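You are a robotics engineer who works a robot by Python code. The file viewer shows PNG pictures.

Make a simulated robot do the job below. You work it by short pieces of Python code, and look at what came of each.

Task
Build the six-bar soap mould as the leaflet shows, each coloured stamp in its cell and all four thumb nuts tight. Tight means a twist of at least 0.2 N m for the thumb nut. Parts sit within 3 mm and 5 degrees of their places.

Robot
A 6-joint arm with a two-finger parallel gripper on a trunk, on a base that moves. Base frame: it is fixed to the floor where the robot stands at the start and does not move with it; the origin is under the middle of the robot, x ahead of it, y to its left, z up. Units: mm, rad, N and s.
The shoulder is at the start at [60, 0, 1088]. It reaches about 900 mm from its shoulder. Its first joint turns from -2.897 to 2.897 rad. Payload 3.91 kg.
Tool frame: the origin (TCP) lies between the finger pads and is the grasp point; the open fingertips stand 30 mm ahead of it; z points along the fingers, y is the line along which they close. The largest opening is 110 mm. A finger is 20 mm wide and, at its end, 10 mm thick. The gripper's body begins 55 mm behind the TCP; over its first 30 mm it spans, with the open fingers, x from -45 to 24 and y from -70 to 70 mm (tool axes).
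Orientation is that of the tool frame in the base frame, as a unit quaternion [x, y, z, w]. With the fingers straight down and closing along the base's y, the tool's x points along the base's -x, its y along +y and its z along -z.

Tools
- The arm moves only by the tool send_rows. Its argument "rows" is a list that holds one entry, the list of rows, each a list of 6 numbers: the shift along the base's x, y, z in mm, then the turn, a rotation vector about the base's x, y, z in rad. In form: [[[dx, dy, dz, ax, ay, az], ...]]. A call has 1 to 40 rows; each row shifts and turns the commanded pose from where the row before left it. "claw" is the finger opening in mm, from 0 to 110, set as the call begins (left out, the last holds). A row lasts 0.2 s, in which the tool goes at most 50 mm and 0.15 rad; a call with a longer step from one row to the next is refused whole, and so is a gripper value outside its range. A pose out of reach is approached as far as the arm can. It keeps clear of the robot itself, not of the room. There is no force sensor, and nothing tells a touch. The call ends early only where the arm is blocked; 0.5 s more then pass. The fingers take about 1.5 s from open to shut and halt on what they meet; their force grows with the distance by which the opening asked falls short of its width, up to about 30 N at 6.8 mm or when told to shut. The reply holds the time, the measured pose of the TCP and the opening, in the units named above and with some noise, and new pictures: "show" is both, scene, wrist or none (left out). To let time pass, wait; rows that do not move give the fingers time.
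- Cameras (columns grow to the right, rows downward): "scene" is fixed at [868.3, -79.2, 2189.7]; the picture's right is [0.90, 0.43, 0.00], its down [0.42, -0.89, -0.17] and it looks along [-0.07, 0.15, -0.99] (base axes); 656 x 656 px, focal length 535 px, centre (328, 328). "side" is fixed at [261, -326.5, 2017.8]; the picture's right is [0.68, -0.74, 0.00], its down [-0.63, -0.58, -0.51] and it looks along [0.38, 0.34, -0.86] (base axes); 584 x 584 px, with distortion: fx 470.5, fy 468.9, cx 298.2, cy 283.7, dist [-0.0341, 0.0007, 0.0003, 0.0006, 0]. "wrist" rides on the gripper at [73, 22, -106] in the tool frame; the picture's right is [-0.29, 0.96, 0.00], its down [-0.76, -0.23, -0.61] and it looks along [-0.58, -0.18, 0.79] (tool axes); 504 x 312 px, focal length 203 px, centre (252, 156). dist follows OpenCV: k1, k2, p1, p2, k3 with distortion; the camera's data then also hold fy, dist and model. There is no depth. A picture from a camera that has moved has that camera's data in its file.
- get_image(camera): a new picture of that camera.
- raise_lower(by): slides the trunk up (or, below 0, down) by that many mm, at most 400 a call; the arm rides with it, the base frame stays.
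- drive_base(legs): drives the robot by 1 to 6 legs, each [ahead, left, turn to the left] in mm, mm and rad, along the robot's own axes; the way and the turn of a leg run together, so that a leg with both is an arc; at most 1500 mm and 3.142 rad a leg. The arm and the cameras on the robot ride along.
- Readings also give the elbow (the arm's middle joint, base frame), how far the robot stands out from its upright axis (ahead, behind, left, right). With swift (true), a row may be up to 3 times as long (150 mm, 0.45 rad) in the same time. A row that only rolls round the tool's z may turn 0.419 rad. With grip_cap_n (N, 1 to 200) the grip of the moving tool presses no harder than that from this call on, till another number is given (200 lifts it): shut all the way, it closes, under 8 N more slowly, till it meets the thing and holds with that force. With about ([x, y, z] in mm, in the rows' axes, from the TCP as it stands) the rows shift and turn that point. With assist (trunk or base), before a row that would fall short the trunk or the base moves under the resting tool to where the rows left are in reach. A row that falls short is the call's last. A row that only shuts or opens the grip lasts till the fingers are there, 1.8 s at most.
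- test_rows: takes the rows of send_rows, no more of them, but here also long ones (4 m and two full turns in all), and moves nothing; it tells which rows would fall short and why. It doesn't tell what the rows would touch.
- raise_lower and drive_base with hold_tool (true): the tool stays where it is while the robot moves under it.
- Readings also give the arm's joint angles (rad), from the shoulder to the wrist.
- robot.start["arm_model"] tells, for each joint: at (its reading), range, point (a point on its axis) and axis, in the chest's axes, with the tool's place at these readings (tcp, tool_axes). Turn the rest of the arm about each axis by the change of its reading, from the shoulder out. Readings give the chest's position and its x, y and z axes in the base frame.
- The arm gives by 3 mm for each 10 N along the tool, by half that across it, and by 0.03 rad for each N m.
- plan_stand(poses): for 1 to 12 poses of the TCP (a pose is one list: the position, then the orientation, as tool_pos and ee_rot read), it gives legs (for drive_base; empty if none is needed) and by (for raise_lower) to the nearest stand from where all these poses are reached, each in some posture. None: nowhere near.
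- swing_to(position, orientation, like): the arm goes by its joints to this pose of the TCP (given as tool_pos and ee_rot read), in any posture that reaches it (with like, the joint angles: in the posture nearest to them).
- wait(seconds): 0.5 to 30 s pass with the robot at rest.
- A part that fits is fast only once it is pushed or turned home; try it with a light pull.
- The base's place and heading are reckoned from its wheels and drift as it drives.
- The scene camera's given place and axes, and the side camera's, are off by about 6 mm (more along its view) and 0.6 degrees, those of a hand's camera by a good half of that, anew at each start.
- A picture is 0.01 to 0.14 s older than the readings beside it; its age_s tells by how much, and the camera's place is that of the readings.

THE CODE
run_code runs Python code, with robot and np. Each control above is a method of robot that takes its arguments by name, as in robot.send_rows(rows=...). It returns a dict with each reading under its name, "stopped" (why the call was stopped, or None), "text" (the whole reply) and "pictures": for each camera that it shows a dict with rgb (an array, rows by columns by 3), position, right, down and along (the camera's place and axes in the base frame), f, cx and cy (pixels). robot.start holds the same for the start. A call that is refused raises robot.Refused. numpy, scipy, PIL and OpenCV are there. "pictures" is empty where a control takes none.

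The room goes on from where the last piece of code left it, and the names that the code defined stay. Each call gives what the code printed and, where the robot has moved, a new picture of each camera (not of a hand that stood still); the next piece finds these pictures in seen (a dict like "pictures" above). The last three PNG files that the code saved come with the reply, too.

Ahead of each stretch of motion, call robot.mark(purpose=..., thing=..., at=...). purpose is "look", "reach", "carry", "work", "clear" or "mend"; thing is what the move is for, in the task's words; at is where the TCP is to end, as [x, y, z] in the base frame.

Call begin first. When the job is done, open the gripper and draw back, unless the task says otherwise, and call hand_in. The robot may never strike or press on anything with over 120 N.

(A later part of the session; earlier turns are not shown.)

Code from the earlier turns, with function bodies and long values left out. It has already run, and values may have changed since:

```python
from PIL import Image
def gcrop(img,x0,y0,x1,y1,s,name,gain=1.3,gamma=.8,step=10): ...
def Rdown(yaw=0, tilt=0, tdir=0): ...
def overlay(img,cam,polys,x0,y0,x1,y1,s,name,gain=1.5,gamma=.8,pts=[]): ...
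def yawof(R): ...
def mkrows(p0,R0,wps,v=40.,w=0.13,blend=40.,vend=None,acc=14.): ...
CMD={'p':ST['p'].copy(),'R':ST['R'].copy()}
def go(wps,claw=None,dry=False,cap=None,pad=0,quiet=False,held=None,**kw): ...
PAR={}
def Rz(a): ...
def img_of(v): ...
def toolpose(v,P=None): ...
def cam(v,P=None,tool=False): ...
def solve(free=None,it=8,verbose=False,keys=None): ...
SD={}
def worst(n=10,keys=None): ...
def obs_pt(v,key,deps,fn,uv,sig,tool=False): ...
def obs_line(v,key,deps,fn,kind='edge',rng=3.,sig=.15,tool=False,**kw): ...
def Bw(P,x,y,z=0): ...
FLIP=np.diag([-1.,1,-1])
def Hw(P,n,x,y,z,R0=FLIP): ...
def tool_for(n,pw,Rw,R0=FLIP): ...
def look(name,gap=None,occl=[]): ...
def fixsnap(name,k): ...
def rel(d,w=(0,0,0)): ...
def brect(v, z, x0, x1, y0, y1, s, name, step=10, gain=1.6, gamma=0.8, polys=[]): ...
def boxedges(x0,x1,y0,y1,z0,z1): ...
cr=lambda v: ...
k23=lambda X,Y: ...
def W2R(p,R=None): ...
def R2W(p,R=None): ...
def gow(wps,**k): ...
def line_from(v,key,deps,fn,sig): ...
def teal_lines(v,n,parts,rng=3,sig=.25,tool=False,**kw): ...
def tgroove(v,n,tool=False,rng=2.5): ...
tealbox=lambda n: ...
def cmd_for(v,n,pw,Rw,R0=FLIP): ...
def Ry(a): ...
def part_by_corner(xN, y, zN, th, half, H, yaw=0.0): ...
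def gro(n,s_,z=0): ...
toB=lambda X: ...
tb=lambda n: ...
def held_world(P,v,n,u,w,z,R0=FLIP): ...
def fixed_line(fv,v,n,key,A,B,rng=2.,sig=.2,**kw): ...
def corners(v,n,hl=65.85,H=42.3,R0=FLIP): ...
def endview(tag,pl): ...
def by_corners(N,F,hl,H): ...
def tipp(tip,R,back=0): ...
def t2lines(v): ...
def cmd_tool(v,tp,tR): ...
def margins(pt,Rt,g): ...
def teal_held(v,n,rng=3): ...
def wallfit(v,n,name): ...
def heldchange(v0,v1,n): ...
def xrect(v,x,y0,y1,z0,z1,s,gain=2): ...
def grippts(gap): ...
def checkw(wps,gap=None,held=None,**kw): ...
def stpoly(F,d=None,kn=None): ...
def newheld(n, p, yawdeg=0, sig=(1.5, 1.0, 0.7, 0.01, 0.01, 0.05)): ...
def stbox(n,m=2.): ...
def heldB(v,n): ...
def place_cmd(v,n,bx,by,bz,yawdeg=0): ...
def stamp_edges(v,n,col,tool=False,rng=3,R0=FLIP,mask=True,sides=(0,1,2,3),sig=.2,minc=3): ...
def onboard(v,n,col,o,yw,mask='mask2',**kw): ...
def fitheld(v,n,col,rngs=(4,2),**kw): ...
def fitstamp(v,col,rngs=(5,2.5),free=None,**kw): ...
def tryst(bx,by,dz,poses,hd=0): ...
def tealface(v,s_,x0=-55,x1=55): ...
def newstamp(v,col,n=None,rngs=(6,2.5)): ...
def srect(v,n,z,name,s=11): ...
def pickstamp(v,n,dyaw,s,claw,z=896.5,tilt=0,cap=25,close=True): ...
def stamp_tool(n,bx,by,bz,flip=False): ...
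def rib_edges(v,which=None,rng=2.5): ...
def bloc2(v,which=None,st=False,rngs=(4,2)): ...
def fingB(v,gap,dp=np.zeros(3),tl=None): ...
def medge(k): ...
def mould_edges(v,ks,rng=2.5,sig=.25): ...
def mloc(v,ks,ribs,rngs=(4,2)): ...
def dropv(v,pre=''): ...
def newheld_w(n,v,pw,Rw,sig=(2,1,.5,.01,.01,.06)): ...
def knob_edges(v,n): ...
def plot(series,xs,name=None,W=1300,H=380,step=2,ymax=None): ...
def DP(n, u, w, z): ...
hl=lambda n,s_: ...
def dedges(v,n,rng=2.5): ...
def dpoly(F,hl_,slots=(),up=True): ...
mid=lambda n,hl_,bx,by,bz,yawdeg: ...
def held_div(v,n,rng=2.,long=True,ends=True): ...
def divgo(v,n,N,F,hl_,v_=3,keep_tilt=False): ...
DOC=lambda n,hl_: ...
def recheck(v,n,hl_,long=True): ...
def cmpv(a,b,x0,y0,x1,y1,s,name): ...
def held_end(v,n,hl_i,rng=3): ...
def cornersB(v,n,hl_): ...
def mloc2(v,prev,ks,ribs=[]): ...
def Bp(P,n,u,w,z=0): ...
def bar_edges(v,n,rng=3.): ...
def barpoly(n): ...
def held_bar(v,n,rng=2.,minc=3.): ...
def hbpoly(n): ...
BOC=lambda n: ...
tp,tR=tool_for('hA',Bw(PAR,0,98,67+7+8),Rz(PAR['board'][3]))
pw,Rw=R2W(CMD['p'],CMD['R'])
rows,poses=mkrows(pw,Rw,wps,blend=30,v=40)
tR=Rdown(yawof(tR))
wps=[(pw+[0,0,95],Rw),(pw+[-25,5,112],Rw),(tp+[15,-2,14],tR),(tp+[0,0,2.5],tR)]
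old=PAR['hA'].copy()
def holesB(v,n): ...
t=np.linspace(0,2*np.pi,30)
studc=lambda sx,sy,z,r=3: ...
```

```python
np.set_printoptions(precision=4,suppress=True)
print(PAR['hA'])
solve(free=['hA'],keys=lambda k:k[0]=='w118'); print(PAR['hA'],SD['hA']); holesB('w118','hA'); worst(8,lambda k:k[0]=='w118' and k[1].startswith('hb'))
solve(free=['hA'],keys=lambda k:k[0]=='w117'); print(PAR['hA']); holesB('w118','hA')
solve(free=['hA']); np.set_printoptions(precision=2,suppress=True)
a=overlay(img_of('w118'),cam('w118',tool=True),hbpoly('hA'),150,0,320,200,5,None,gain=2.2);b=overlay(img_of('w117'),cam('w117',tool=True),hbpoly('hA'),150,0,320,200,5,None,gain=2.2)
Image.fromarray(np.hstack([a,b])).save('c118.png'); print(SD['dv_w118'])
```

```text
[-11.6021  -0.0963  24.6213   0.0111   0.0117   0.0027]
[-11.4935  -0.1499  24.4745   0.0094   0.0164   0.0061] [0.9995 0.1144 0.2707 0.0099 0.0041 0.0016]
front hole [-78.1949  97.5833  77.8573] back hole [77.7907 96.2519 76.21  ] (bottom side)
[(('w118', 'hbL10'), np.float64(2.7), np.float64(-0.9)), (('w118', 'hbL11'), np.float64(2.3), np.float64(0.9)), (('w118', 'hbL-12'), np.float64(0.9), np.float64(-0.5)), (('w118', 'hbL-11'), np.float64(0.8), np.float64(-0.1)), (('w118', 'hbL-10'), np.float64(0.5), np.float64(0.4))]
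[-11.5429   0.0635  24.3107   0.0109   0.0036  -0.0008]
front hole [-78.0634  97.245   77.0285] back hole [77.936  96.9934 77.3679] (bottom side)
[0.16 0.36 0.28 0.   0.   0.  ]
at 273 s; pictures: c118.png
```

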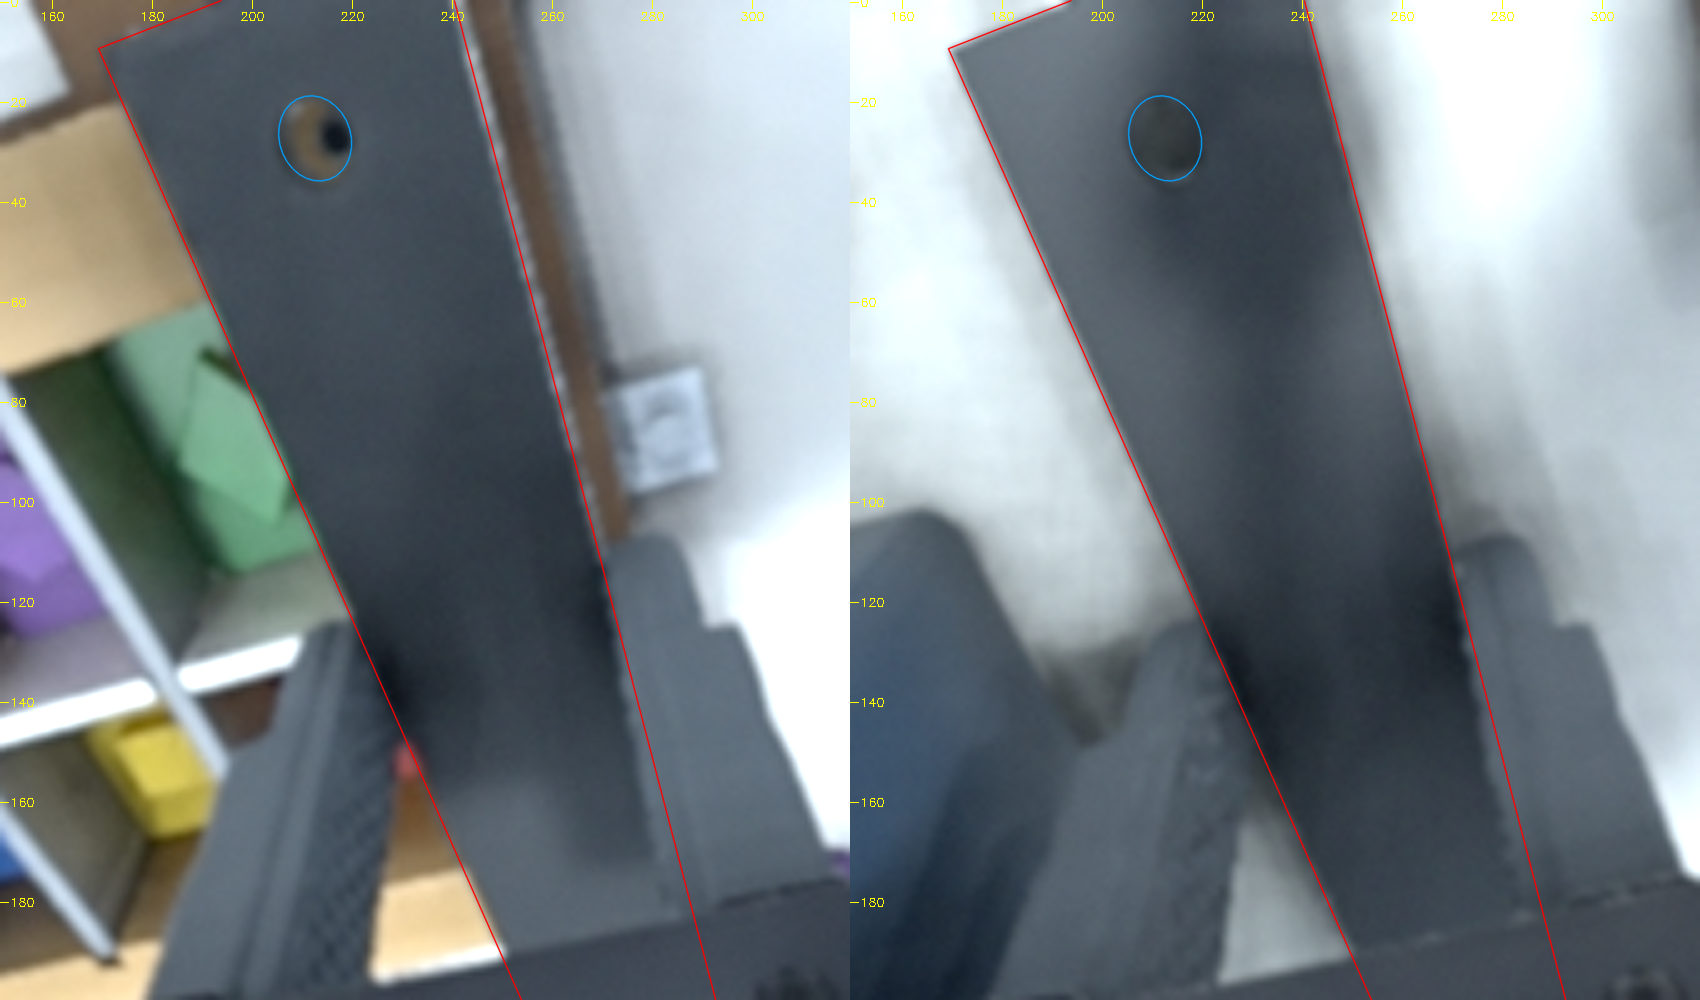

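```python
dropv('w118','hbL1'); solve(free=['hA']); F,K=holesB('w118','hA')
MC=np.array([0.6,-0.4])
def bargo(v,n,sy,zb,dxy=(0,0)):
    c=Bw(PAR,MC[0]+dxy[0],MC[1]+sy*98+dxy[1],zb+7); F,K=holesB(v,n)
    dyaw=-np.arctan2(K[1]-F[1],156); pt,Rt=toolpose(v); ow=held_world(PAR,v,n,0,0,0); Rn=Rz(dyaw)
    p,R=cmd_tool(v,c-Rn@(ow-pt),Rn@Rt); print('move',p-CMD['p'],'dyaw %.4f'%dyaw); return p,R
p,R=bargo('w118','hA',1,69.2)
r=go([(p,R)],v=5,vend=3)
look('w119',occl=[BOC('hA')]); mloc2('w119','w118',['Fi','Bi','Ri','Ro']); holesB('w119','hA')
def studview(v,sx,sy,name,box=(195,5,235,50)):
    cs=lambda z,r:[Bw(PAR,MC[0]+sx*78+r*np.cos(x),MC[1]+sy*98+r*np.sin(x),z) for x in t]
    a=overlay(img_of(v),cam(v),[cs(67,1.5),cs(65,3)],*box,16,None,gain=3); b=gcrop(img_of(v),*box,16,None,gain=3)
    Image.fromarray(np.hstack([a,b])).save(name)
studview('w119',-1,1,'o119.png')
```

```text
front hole [-78.06  97.24  77.06] back hole [77.94 97.   77.37] (bottom side)
front hole [-78.06  97.24  77.06] back hole [77.94 97.   77.37] (bottom side)
move [ 0.68  0.4  -8.01] dyaw 0.0016
t 273.9 pos [644.2, 568.9, 981.4] yaw -0.57 z-axis [0.01, 0.0059, -0.9999] gap 35.1 stopped None q [-0.983, 0.738, 0.0, 1.581, -0.005, 0.812, 0.981] base [326.8, 199.6, -0.014] chest z 1147.9
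  err [ 0.61 -0.03  1.56] [0.006, -0.01, -0.0057]
{'Fi': 47, 'Bi': 14, 'Ri': 42, 'Ro': 50} 0 [0.7489, -0.4037, -1.2479, -0.0009, 0.0021, 0.0022]
[(('w119', 'mFi2'), np.float64(0.8), np.float64(-0.0)), (('w119', 'mBi2'), np.float64(0.7), np.float64(0.7)), (('w119', 'mRo1'), np.float64(0.5), np.float64(-0.1)), (('w119', 'mRo0'), np.float64(0.3), np.float64(-0.2))]
front hole [-76.31  98.3   69.35] back hole [79.69 98.01 69.62] (bottom side)
at 274 s; pictures: scene, wrist, side, o119.png
```

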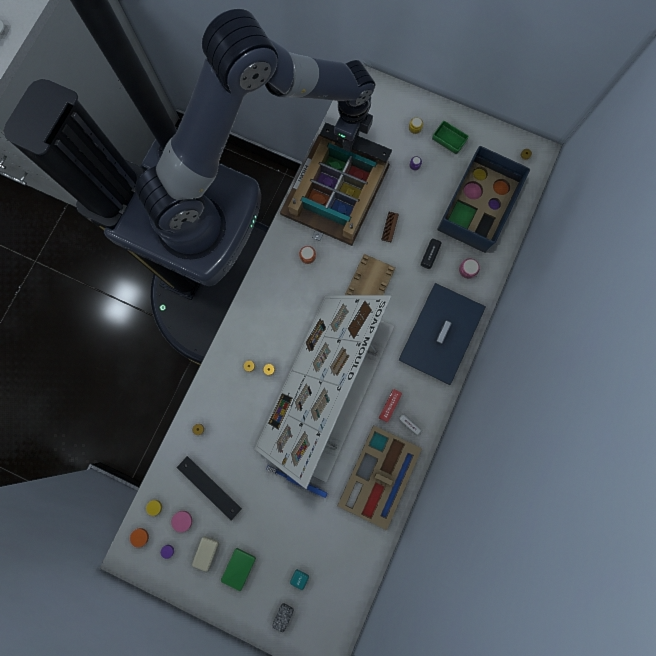

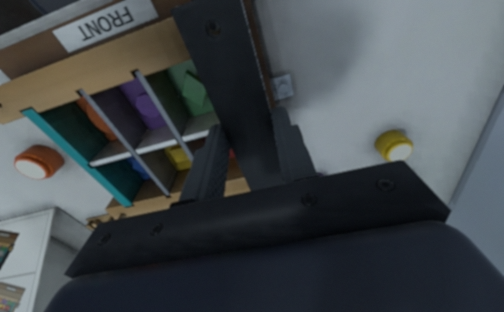

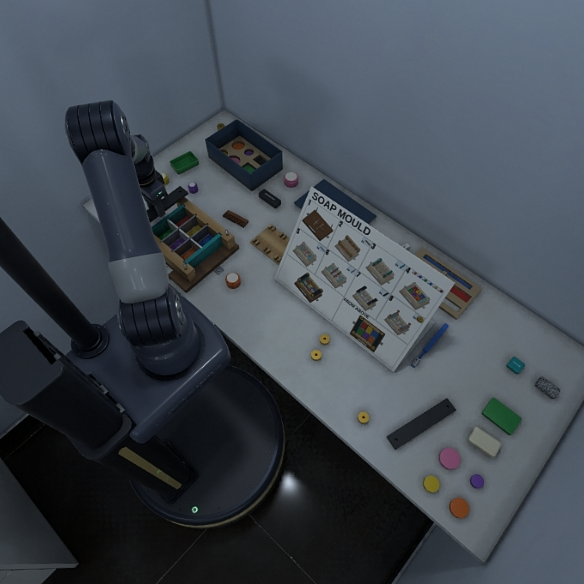

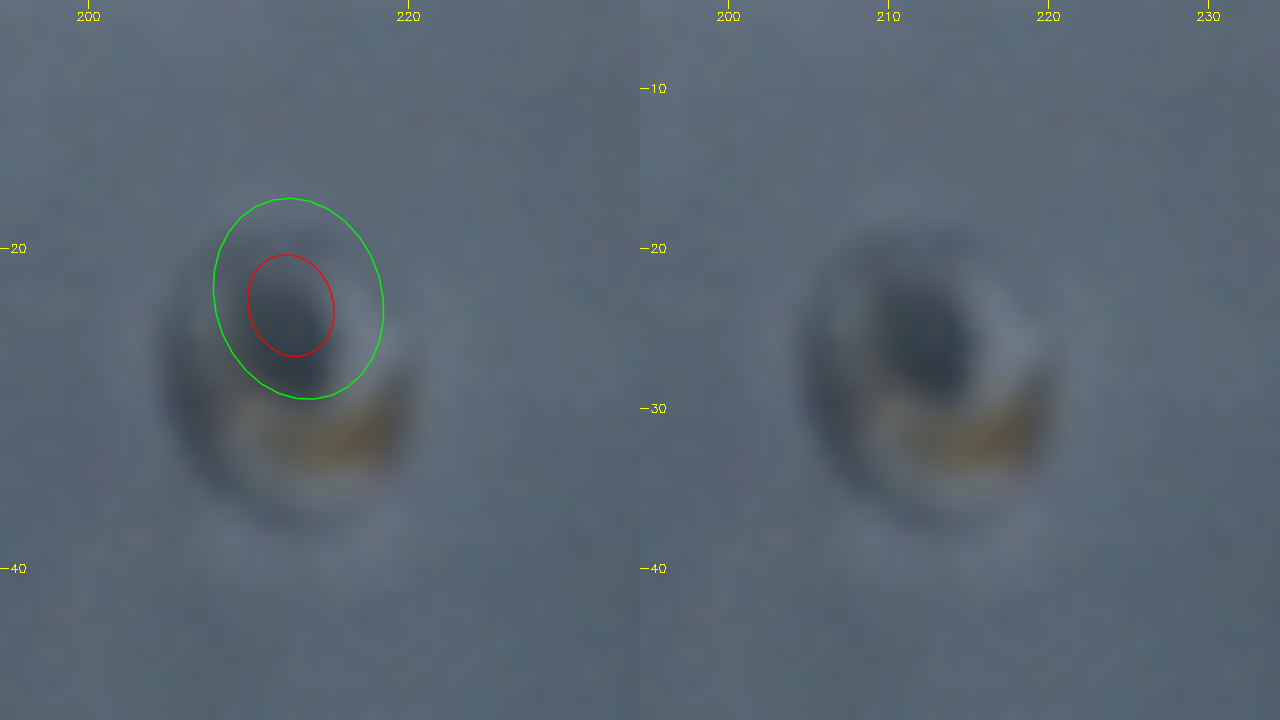

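```python
r=go([rel([-0.7,-0.5,-1.5]),rel([-0.7,-0.5,-8])],v=4,vend=3,blend=1)
look('w120',occl=[BOC('hA')]); mloc2('w120','w119',['Fi','Bi','Ri','Ro']); holesB('w120','hA')
a=overlay(img_of('w120'),cam('w120',tool=True),hbpoly('hA'),150,0,320,200,5,None,gain=2.2);b=gcrop(img_of('w120'),190,0,240,50,20,None,gain=3)
Image.fromarray(np.hstack([a,b])).save('c120.png')
```

```text
t 274.8 pos [643.9, 569.4, 973.4] yaw -0.57 z-axis [0.01, 0.0059, -0.9999] gap 35.1 stopped None q [-0.984, 0.754, 0.0, 1.587, -0.005, 0.791, 0.983] base [326.8, 199.6, -0.014] chest z 1147.9
  err [1.01 0.97 1.56] [0.006, -0.01, -0.0057]
{'Fi': 50, 'Bi': 15, 'Ri': 44, 'Ro': 45} 0 [-0.2645, -0.5973, -0.4115, -0.0007, 0.0029, 0.0003]
[(('w120', 'mRo1'), np.float64(0.5), np.float64(0.0)), (('w120', 'mFi1'), np.float64(0.4), np.float64(-0.1)), (('w120', 'mFi2'), np.float64(0.3), np.float64(0.0)), (('w120', 'mBi0'), np.float64(0.3), np.float64(0.2))]
front hole [-77.27  97.74  60.62] back hole [78.73 97.49 61.02] (bottom side)
at 275 s; pictures: scene, wrist, side, c120.png
```

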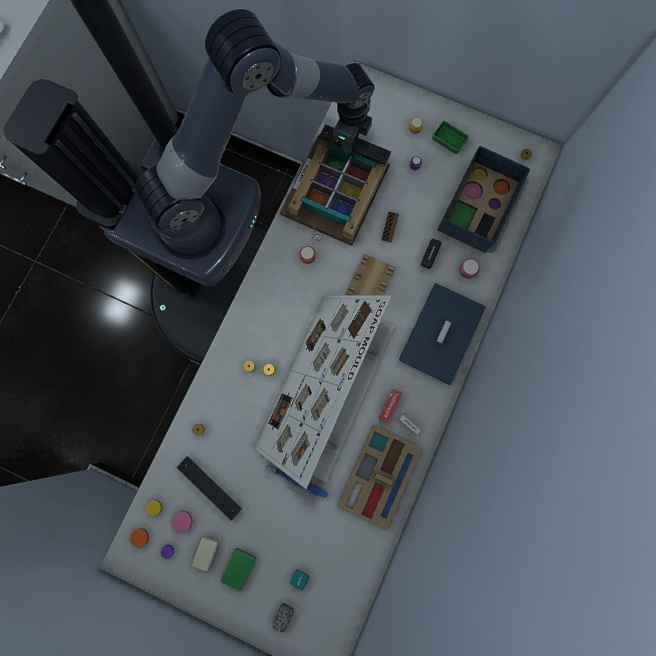

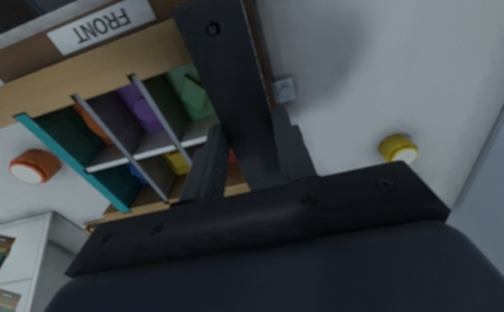

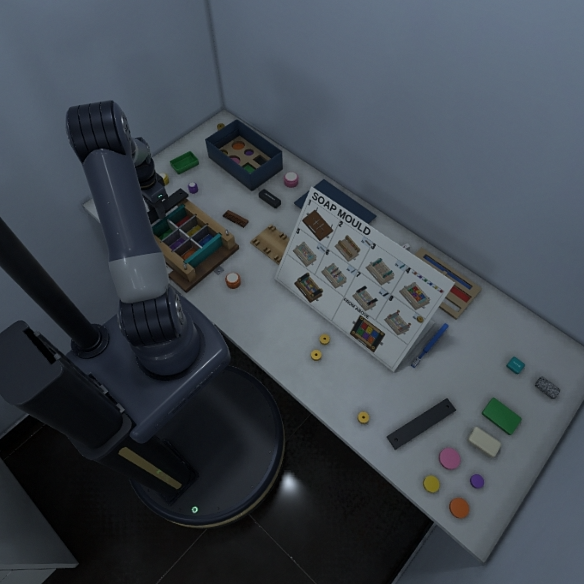

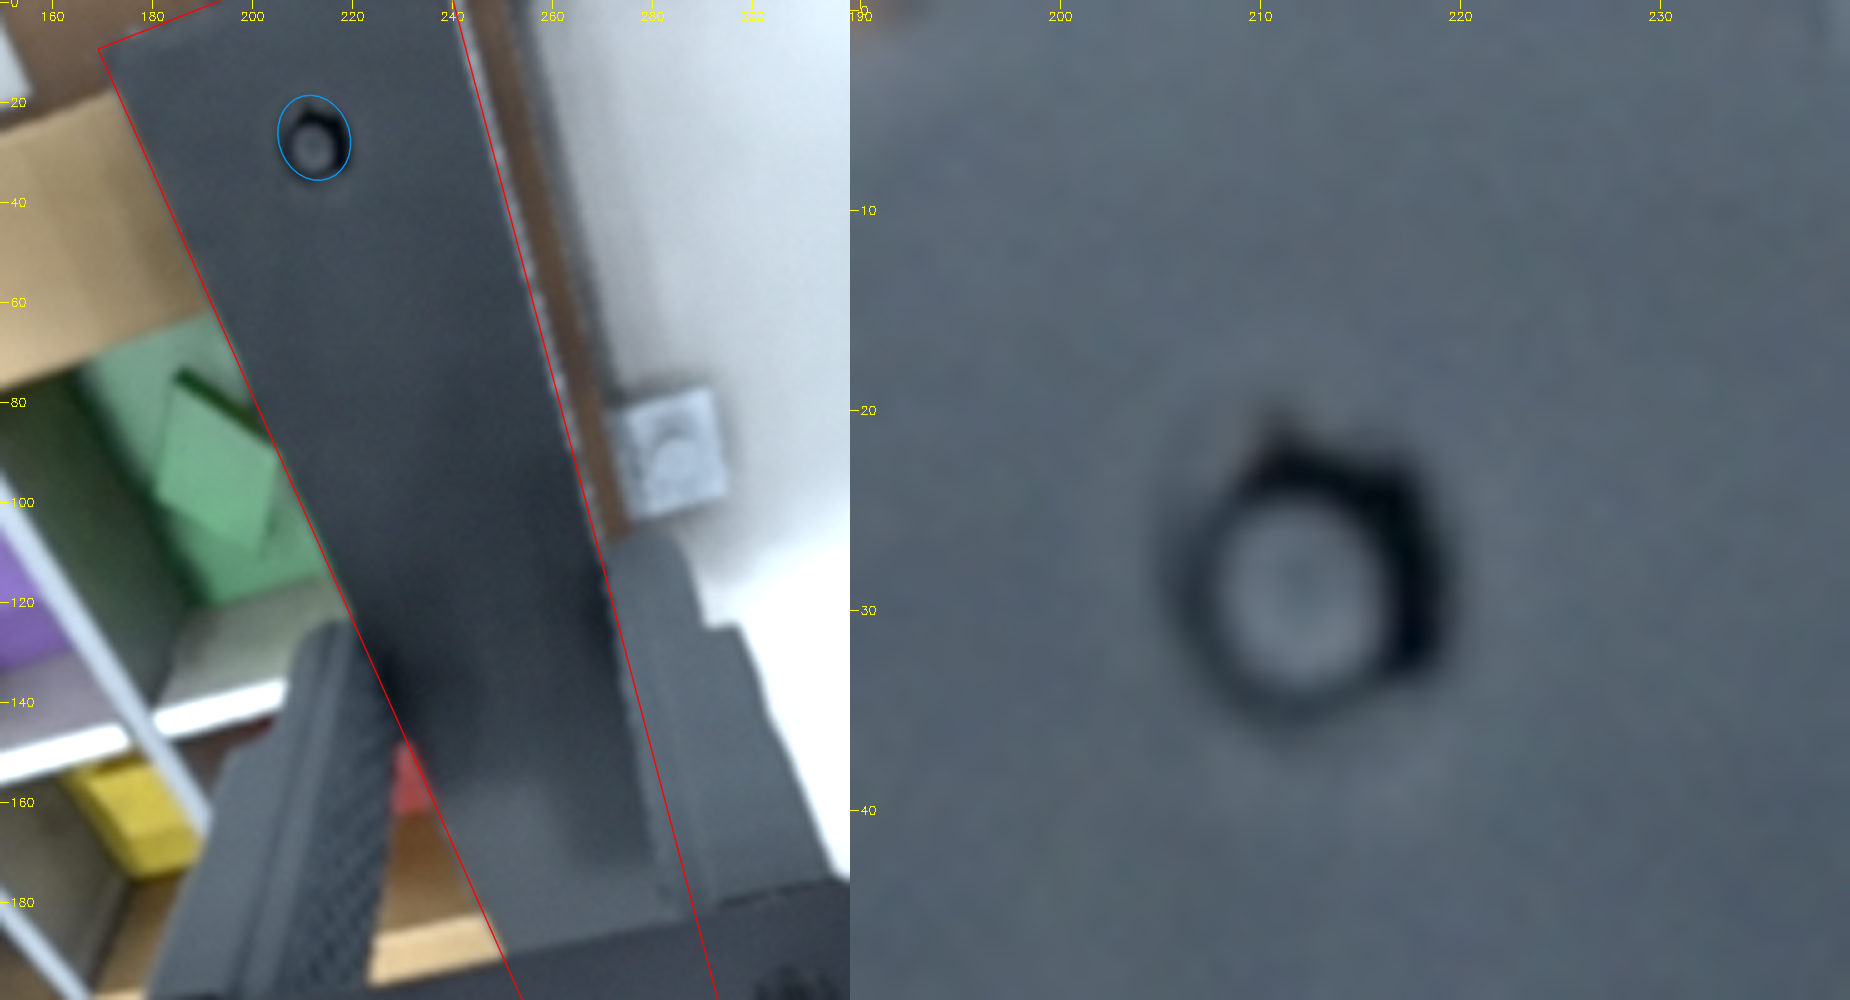

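```python
r=go([rel([0,0,-18.4])],v=9,vend=3)
look('w121',occl=[BOC('hA')]); mloc2('w121','w120',['Fi','Bi','Ri','Ro']); holesB('w121','hA')
a=overlay(img_of('w121'),cam('w121',tool=True),hbpoly('hA'),150,0,320,200,5,None,gain=2.2);b=gcrop(img_of('w121'),185,5,235,55,20,None,gain=3)
Image.fromarray(np.hstack([a,b])).save('c121.png')
```

```text
t 275.8 pos [644.6, 569.7, 965.4] yaw -0.46 z-axis [0.012, 0.002, -0.9999] gap 35.3 stopped None q [-0.986, 0.775, 0.0, 1.581, -0.01, 0.777, 0.986] base [326.8, 199.6, -0.014] chest z 1149.4
  err [ 1.71  1.27 11.96] [0.002, -0.012, -0.0037]
{'Fi': 54, 'Bi': 3, 'Ri': 45, 'Ro': 52} 0 [0.9327, -0.8168, -0.5575, -0.0021, 0.0023, 0.0022]
[(('w121', 'mBi2'), np.float64(0.9), np.float64(0.8)), (('w121', 'mRo0'), np.float64(0.7), np.float64(0.1)), (('w121', 'mRo1'), np.float64(0.5), np.float64(-0.1)), (('w121', 'mFi2'), np.float64(0.4), np.float64(-0.1))]
front hole [-76.73  98.29  53.73] back hole [79.27 98.16 54.75] (bottom side)
at 276 s; pictures: scene, wrist, side, c121.png
```

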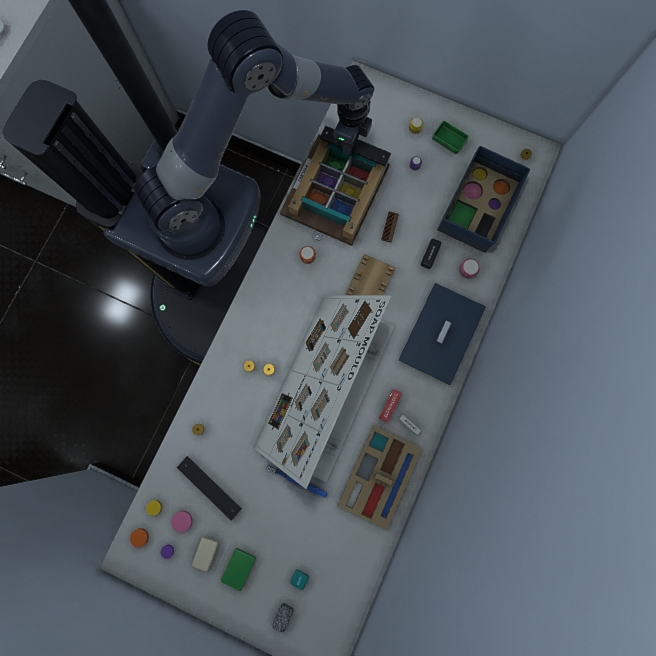

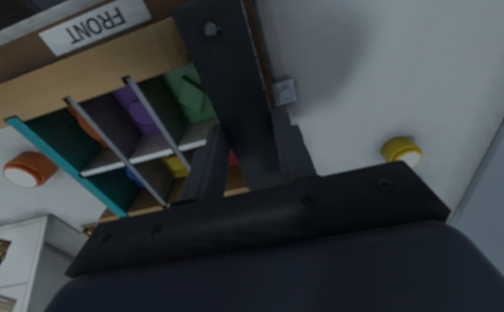

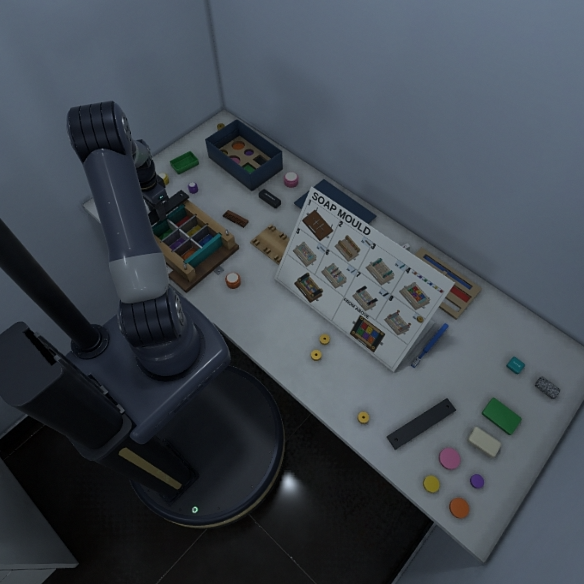

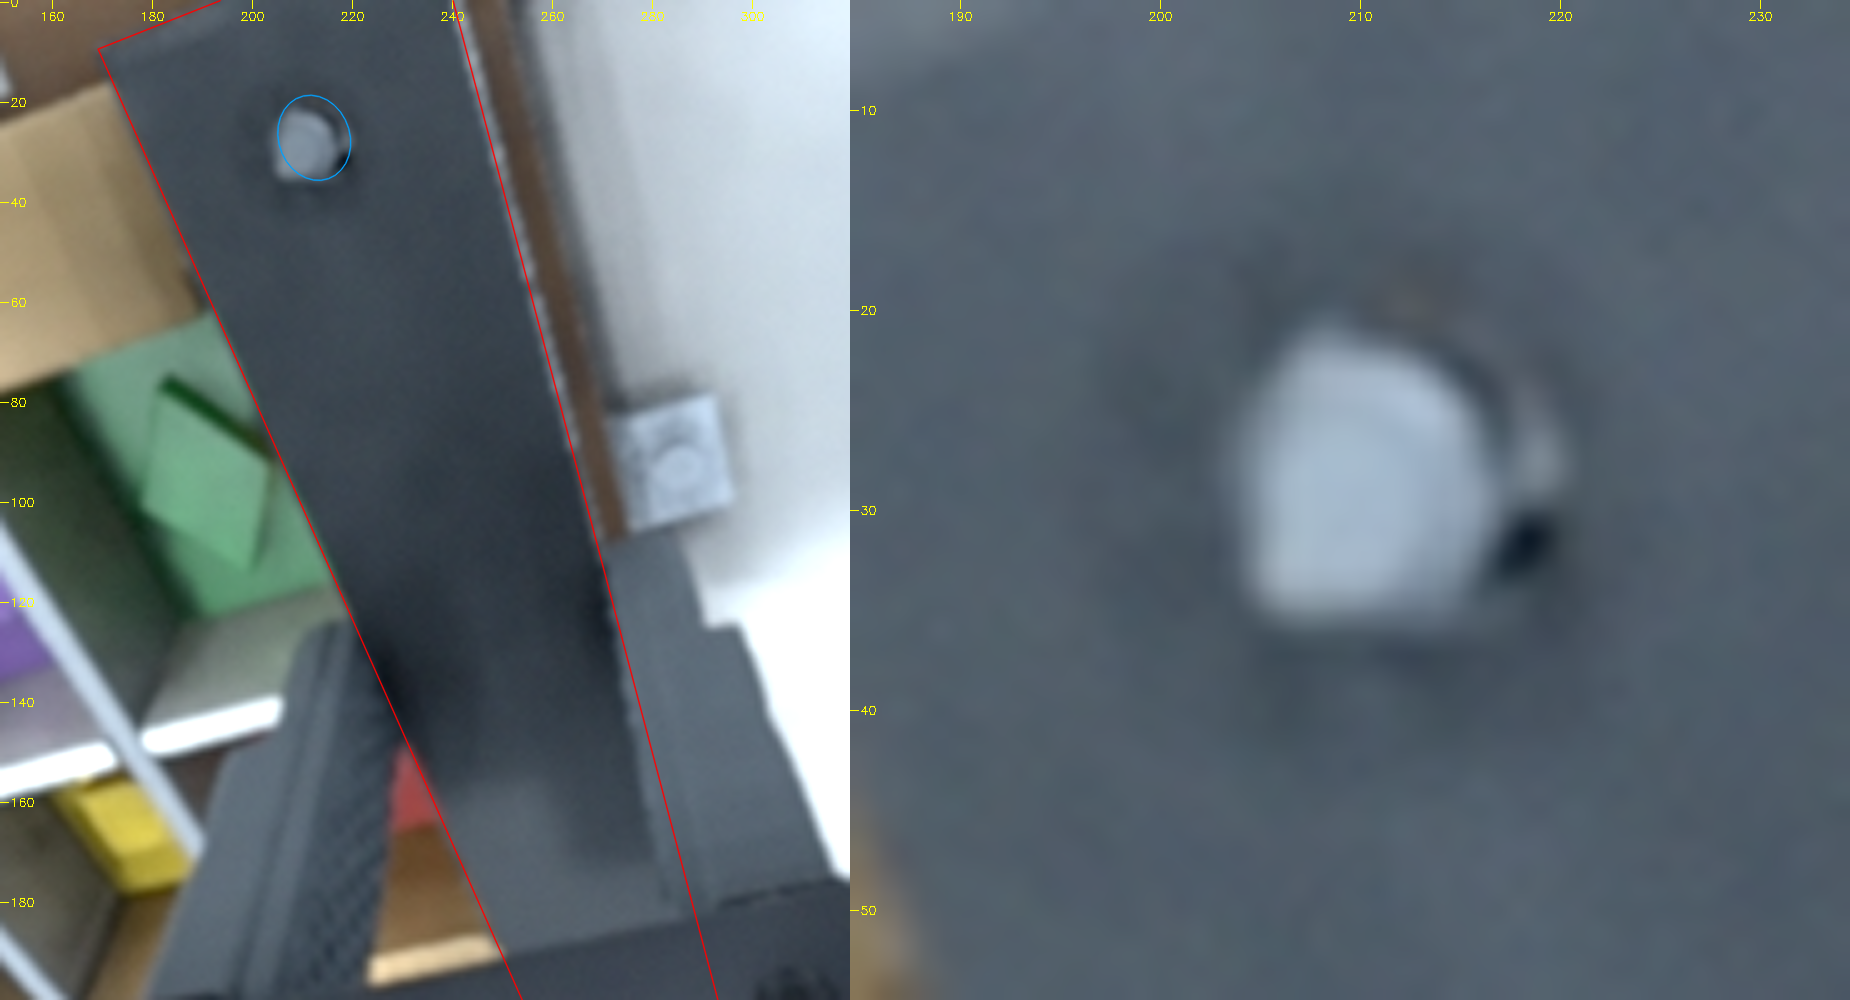

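```python
robot.mark(purpose='mend',thing='black bar',at=list(CMD['p']+[0,0,10]))
r=go([rel([0,0,10])],v=10,vend=5)
look('w122',occl=[BOC('hA')]); mloc2('w122','w121',['Fi','Ri','Ro']); holesB('w122','hA')
fixsnap('S22','S'); fixsnap('D22','D')
gcrop(img_of('w122'),0,0,320,230,5,'g122.png',gain=2,step=20)
a=gcrop(img_of('S22'),290,105,400,215,8,None,gain=2.2); b=gcrop(img_of('D22'),130,165,240,275,8,None,gain=2.2); Image.fromarray(np.hstack([a,b])).save('sd22.png')
gcrop(img_of('w114'),100,0,420,190,5,'g114.png',gain=1.6,step=20)
```

```text
t 276.5 pos [643.8, 569.9, 963.0] yaw -0.35 z-axis [0.01, 0.006, -0.9999] gap 35.0 stopped None q [-0.983, 0.775, 0.0, 1.587, -0.005, 0.77, 0.981] base [326.9, 199.7, -0.014] chest z 1146.2
  err [ 0.91  1.47 -0.44] [0.006, -0.01, -0.0017]
{'Fi': 53, 'Ri': 46, 'Ro': 52} 0 [0.1522, -0.4715, 0.632, -0.0014, 0.0006, 0.001]
[(('w122', 'mRo0'), np.float64(0.7), np.float64(0.2)), (('w122', 'mRo1'), np.float64(0.5), np.float64(-0.1)), (('w122', 'mFi2'), np.float64(0.4), np.float64(0.0)), (('w122', 'mFi1'), np.float64(0.4), np.float64(-0.1))]
front hole [-76.8   99.23  52.35] back hole [79.2  99.21 52.97] (bottom side)
at 277 s; pictures: scene, wrist, side, g122.png, sd22.png, g114.png
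```

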